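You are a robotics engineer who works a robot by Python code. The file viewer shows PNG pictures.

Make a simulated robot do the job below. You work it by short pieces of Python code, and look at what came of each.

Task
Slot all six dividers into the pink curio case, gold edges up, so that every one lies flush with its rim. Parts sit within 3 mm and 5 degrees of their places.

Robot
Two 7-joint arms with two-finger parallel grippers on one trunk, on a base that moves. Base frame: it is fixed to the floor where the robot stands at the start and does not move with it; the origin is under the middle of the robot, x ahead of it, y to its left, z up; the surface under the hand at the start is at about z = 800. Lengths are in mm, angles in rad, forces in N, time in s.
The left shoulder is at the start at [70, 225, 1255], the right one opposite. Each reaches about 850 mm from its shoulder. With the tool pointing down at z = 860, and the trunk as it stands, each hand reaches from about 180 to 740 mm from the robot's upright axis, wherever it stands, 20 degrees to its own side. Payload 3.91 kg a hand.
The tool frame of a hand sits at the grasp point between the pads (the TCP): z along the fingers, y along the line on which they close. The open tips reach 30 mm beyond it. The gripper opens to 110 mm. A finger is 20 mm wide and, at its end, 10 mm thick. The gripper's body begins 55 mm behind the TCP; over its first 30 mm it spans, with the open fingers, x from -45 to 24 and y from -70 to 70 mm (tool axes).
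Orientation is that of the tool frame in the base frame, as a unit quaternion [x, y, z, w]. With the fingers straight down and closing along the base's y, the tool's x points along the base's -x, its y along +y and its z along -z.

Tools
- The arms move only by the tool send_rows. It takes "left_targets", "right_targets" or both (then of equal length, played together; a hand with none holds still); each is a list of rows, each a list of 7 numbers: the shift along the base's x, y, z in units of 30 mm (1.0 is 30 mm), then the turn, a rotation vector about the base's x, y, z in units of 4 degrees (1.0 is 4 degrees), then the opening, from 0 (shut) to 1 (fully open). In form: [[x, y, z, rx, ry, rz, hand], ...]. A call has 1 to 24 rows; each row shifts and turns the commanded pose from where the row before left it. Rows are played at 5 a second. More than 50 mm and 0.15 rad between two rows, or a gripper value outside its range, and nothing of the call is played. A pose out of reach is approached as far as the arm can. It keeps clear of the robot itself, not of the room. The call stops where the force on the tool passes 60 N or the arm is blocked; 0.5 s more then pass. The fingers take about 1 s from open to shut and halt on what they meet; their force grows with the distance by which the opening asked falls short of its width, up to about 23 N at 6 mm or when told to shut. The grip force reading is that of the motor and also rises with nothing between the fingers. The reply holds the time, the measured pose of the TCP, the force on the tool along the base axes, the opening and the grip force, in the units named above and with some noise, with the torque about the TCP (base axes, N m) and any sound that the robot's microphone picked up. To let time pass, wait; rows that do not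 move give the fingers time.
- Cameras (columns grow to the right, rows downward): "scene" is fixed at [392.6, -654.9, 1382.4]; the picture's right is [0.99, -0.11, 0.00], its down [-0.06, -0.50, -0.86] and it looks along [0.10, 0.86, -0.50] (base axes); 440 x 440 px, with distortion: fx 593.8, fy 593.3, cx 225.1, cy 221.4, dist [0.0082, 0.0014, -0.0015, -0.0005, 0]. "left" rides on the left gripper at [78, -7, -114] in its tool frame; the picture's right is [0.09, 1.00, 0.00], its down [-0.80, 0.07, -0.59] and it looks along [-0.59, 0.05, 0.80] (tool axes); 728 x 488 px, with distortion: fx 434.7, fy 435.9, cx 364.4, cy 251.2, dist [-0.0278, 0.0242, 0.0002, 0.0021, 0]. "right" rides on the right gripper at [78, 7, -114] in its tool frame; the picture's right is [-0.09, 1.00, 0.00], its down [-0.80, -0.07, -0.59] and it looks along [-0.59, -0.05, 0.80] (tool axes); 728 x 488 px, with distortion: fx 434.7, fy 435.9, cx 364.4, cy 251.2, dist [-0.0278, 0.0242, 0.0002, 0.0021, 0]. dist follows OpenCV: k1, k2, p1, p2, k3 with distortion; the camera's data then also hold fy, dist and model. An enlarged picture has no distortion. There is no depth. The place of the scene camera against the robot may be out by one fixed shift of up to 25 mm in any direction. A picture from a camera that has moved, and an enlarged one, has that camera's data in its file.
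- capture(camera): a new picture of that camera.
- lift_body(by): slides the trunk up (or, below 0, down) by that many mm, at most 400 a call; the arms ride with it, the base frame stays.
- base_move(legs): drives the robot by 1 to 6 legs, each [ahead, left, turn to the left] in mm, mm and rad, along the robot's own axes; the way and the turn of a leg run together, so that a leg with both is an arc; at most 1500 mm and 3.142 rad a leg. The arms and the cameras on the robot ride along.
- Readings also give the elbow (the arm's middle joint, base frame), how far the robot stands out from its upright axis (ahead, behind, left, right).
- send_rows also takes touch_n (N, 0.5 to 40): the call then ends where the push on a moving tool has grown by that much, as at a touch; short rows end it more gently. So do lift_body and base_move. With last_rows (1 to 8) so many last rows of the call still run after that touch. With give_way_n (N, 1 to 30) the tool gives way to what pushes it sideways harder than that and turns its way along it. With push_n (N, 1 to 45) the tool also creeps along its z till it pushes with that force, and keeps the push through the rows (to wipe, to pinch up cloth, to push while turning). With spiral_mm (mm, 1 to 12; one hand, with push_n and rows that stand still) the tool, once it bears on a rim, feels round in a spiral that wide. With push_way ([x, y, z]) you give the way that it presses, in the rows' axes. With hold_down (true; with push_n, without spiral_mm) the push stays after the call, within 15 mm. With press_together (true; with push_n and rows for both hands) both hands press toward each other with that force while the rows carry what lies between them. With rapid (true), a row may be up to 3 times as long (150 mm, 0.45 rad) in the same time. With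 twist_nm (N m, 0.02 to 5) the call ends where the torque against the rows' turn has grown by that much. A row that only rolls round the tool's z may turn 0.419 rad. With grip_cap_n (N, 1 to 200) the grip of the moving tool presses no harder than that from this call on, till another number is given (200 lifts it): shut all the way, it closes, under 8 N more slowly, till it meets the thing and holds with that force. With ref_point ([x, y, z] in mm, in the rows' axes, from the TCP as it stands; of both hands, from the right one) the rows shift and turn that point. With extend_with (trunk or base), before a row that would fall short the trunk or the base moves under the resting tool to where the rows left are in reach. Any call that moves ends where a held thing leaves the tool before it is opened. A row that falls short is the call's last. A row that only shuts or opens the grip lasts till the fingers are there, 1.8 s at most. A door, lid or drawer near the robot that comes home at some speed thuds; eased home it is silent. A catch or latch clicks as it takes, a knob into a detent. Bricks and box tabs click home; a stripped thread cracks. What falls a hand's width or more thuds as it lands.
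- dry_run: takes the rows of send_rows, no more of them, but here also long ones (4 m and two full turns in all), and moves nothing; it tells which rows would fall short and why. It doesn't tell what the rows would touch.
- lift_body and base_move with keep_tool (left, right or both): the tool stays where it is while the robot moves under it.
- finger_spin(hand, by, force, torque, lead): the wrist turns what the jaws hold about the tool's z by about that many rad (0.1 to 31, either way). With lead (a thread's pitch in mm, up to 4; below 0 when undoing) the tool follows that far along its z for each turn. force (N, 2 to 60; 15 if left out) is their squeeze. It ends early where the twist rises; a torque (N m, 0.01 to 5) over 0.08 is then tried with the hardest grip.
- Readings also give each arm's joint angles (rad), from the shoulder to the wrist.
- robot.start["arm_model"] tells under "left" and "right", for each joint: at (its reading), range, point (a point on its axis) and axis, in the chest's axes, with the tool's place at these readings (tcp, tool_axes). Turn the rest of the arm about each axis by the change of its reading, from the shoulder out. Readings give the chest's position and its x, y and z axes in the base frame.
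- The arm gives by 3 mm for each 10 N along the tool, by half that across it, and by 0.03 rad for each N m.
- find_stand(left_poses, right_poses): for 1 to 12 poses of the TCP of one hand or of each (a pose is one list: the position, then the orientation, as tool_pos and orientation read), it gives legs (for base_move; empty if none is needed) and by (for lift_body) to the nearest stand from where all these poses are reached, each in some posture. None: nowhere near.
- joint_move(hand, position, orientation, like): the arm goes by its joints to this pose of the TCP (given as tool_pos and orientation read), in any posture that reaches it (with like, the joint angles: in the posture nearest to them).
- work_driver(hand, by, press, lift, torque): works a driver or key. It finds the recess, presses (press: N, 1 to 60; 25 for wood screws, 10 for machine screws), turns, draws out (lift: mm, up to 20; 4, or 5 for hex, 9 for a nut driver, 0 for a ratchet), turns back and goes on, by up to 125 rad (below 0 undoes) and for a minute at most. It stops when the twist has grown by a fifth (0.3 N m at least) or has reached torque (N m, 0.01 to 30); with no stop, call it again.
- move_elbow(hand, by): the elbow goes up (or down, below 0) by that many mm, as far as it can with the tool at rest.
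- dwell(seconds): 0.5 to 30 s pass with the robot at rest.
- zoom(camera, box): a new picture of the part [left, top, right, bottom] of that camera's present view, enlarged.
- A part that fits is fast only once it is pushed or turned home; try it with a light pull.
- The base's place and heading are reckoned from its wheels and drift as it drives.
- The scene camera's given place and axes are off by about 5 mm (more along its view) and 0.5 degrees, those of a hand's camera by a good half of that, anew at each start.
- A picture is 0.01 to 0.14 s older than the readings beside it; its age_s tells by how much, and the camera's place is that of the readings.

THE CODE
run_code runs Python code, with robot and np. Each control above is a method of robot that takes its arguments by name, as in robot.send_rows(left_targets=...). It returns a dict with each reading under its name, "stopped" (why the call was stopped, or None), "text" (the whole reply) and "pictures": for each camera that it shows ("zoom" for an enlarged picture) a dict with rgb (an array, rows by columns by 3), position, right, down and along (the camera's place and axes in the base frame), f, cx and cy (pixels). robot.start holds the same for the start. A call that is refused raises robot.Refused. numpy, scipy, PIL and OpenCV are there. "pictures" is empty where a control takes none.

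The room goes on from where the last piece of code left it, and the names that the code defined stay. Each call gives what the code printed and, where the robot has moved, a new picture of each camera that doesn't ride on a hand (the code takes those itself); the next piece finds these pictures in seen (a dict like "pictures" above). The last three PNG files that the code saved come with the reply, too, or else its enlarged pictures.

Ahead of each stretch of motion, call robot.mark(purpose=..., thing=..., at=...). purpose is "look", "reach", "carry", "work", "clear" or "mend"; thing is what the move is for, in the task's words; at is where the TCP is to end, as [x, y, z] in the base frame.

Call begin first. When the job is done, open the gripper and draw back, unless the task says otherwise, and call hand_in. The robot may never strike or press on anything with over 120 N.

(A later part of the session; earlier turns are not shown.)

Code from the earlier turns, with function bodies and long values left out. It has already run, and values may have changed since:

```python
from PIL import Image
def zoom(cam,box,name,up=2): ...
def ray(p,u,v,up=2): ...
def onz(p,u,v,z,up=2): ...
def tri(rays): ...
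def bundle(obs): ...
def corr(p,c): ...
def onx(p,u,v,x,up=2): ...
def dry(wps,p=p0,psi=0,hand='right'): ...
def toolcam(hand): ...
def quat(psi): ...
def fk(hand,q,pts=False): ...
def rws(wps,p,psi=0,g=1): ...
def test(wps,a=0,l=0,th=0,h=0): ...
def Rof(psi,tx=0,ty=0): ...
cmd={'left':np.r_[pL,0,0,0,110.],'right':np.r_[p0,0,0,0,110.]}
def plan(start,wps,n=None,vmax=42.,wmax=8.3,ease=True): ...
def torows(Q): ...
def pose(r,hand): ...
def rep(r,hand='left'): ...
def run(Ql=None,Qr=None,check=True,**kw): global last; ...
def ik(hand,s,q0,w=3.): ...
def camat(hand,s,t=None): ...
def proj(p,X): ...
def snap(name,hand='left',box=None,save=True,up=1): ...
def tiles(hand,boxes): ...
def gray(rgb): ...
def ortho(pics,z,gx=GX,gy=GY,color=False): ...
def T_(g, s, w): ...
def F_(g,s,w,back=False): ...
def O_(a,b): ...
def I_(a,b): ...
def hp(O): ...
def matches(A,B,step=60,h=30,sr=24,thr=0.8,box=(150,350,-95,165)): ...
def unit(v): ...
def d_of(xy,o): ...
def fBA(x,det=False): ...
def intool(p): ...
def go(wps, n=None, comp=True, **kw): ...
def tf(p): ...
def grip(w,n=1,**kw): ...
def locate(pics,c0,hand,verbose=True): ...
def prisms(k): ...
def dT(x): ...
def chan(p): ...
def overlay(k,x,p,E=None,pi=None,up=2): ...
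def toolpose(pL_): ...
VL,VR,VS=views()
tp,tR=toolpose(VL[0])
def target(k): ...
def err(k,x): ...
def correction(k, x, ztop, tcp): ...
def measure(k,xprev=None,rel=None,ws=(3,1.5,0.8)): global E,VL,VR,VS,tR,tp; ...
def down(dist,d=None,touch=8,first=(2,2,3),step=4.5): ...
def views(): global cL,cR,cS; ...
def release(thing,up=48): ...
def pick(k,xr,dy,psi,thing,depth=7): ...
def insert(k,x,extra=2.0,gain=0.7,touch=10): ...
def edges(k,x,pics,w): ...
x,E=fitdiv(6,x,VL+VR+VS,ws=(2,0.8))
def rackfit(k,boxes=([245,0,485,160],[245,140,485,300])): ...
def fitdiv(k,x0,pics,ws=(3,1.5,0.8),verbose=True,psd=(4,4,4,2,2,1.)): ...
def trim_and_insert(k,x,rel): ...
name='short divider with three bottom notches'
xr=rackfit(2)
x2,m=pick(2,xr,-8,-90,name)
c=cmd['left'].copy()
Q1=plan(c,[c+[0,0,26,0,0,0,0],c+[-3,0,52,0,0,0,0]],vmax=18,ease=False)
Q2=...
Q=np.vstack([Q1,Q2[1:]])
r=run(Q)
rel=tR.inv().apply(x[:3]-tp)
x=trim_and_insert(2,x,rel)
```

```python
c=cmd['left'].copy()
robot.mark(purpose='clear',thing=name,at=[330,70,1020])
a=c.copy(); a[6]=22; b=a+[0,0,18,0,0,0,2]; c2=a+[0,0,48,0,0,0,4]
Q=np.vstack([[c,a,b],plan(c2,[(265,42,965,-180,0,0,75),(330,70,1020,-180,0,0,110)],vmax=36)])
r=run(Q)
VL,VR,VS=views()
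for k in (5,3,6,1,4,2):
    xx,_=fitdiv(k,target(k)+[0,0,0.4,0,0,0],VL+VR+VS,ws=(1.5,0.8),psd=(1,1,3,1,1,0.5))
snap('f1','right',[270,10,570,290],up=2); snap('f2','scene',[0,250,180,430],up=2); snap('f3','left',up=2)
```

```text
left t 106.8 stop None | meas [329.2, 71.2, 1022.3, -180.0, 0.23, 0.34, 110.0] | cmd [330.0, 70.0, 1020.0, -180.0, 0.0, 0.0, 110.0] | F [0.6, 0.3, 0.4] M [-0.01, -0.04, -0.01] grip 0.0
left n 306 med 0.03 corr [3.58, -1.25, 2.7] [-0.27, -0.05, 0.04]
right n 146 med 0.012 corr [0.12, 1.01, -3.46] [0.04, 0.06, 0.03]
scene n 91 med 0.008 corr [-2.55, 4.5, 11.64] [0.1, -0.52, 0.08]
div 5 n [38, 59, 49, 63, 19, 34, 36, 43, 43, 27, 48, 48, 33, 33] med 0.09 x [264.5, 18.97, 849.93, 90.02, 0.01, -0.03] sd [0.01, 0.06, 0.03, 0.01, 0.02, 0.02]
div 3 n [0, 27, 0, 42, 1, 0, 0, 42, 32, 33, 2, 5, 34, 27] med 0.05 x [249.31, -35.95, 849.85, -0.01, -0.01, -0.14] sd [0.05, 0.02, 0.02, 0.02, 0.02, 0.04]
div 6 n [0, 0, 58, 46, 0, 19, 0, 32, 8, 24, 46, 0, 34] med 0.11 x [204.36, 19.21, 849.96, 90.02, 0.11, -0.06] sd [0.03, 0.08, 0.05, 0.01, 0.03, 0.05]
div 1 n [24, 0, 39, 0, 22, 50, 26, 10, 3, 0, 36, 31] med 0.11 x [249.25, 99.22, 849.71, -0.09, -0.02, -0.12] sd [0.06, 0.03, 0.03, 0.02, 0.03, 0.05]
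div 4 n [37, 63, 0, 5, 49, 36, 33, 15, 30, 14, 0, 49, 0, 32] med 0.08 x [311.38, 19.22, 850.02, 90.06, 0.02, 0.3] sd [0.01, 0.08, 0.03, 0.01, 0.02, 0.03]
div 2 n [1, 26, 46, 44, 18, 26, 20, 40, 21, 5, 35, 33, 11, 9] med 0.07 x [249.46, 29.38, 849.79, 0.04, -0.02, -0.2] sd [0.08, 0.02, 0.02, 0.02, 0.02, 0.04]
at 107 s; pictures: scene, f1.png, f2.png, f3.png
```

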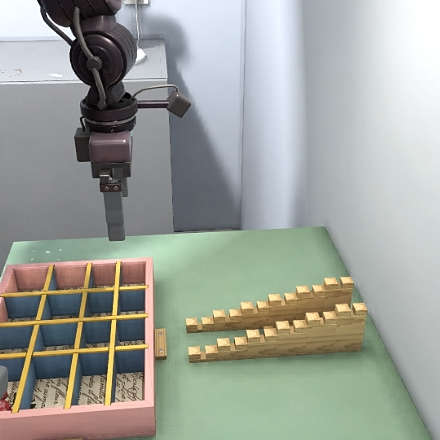

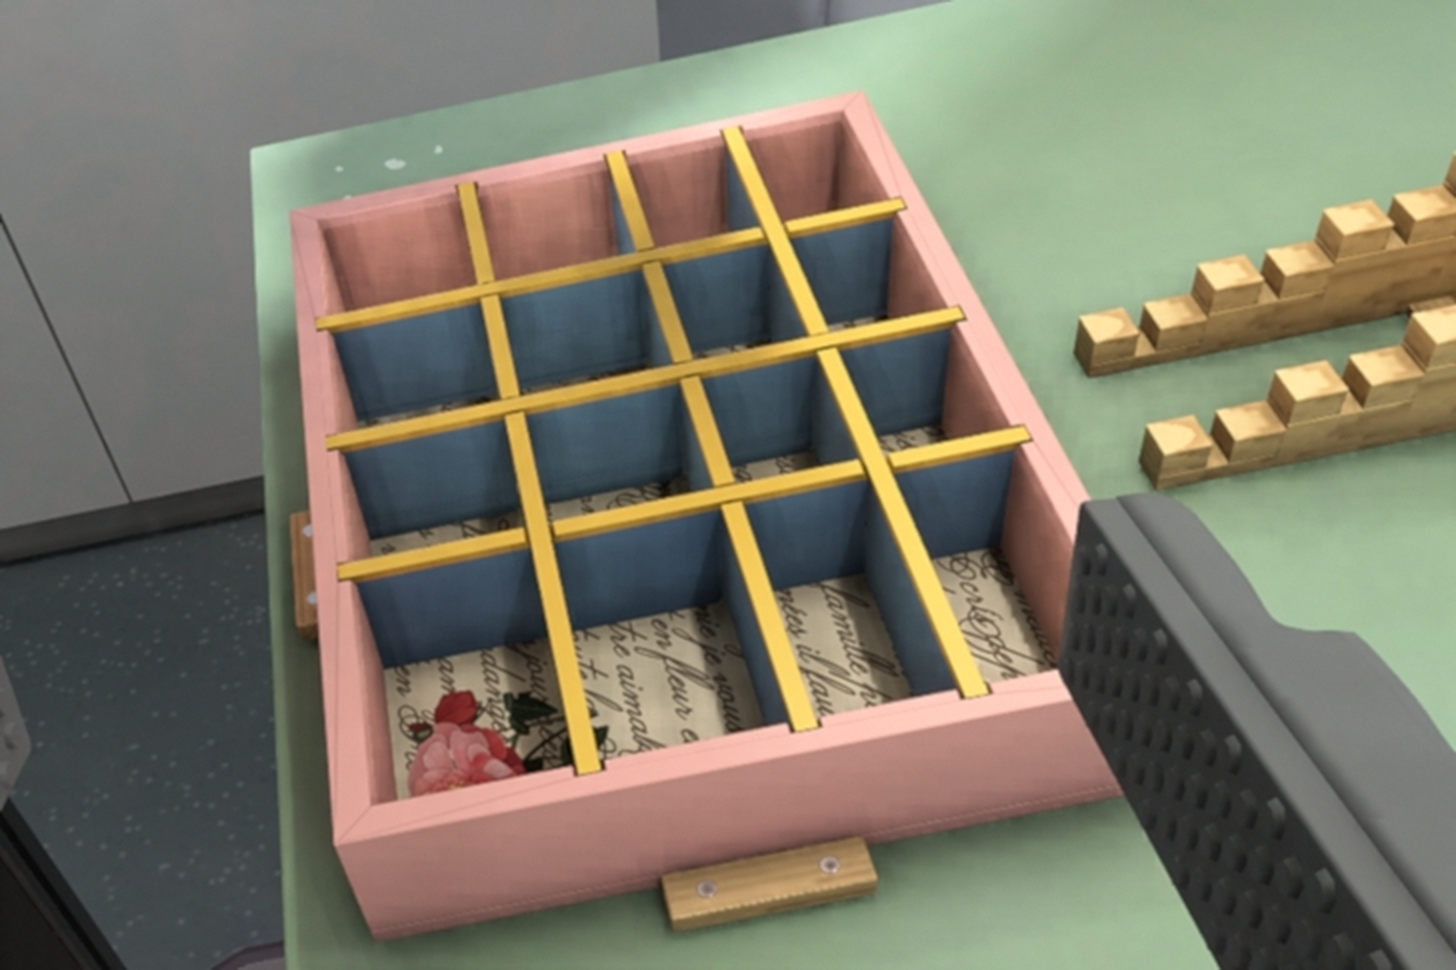

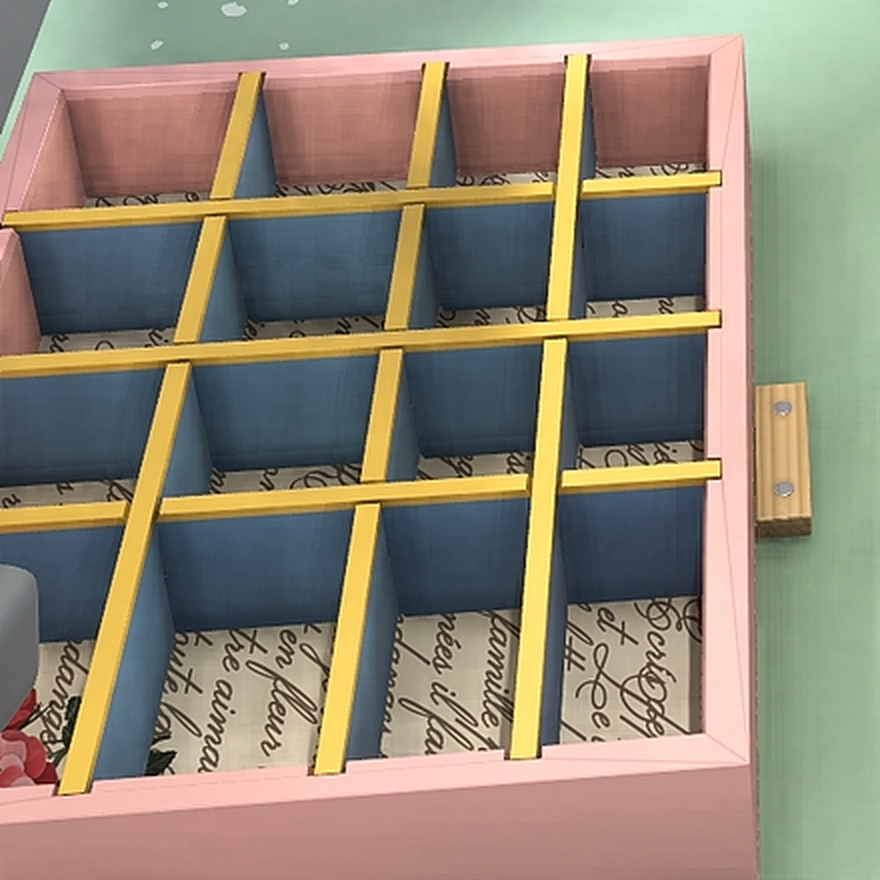

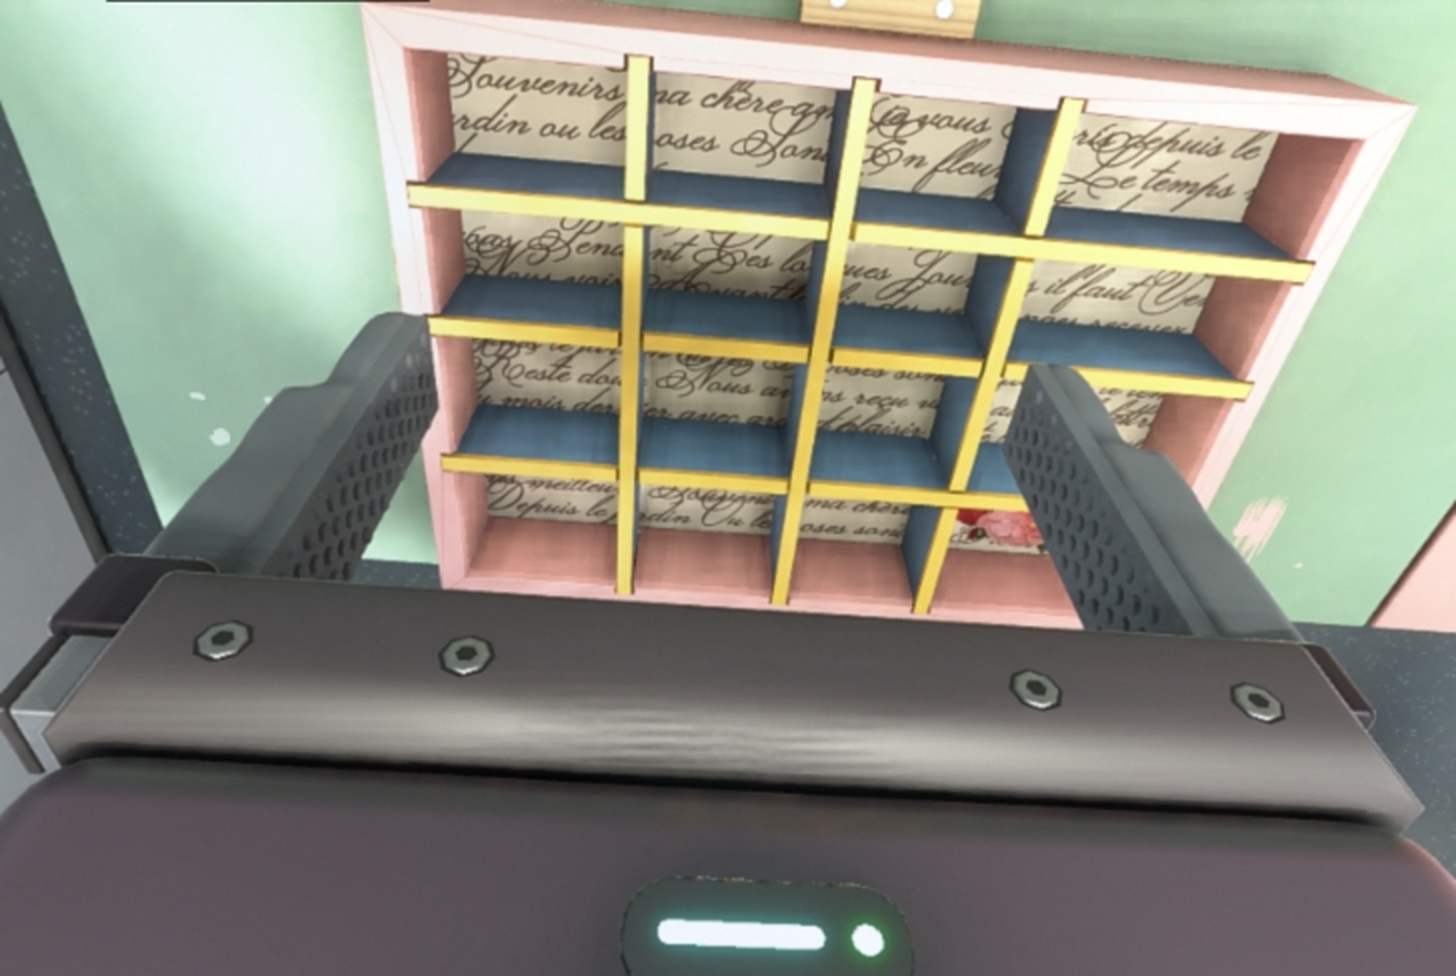

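Request:
hand_in()

```text
Handed in.
```

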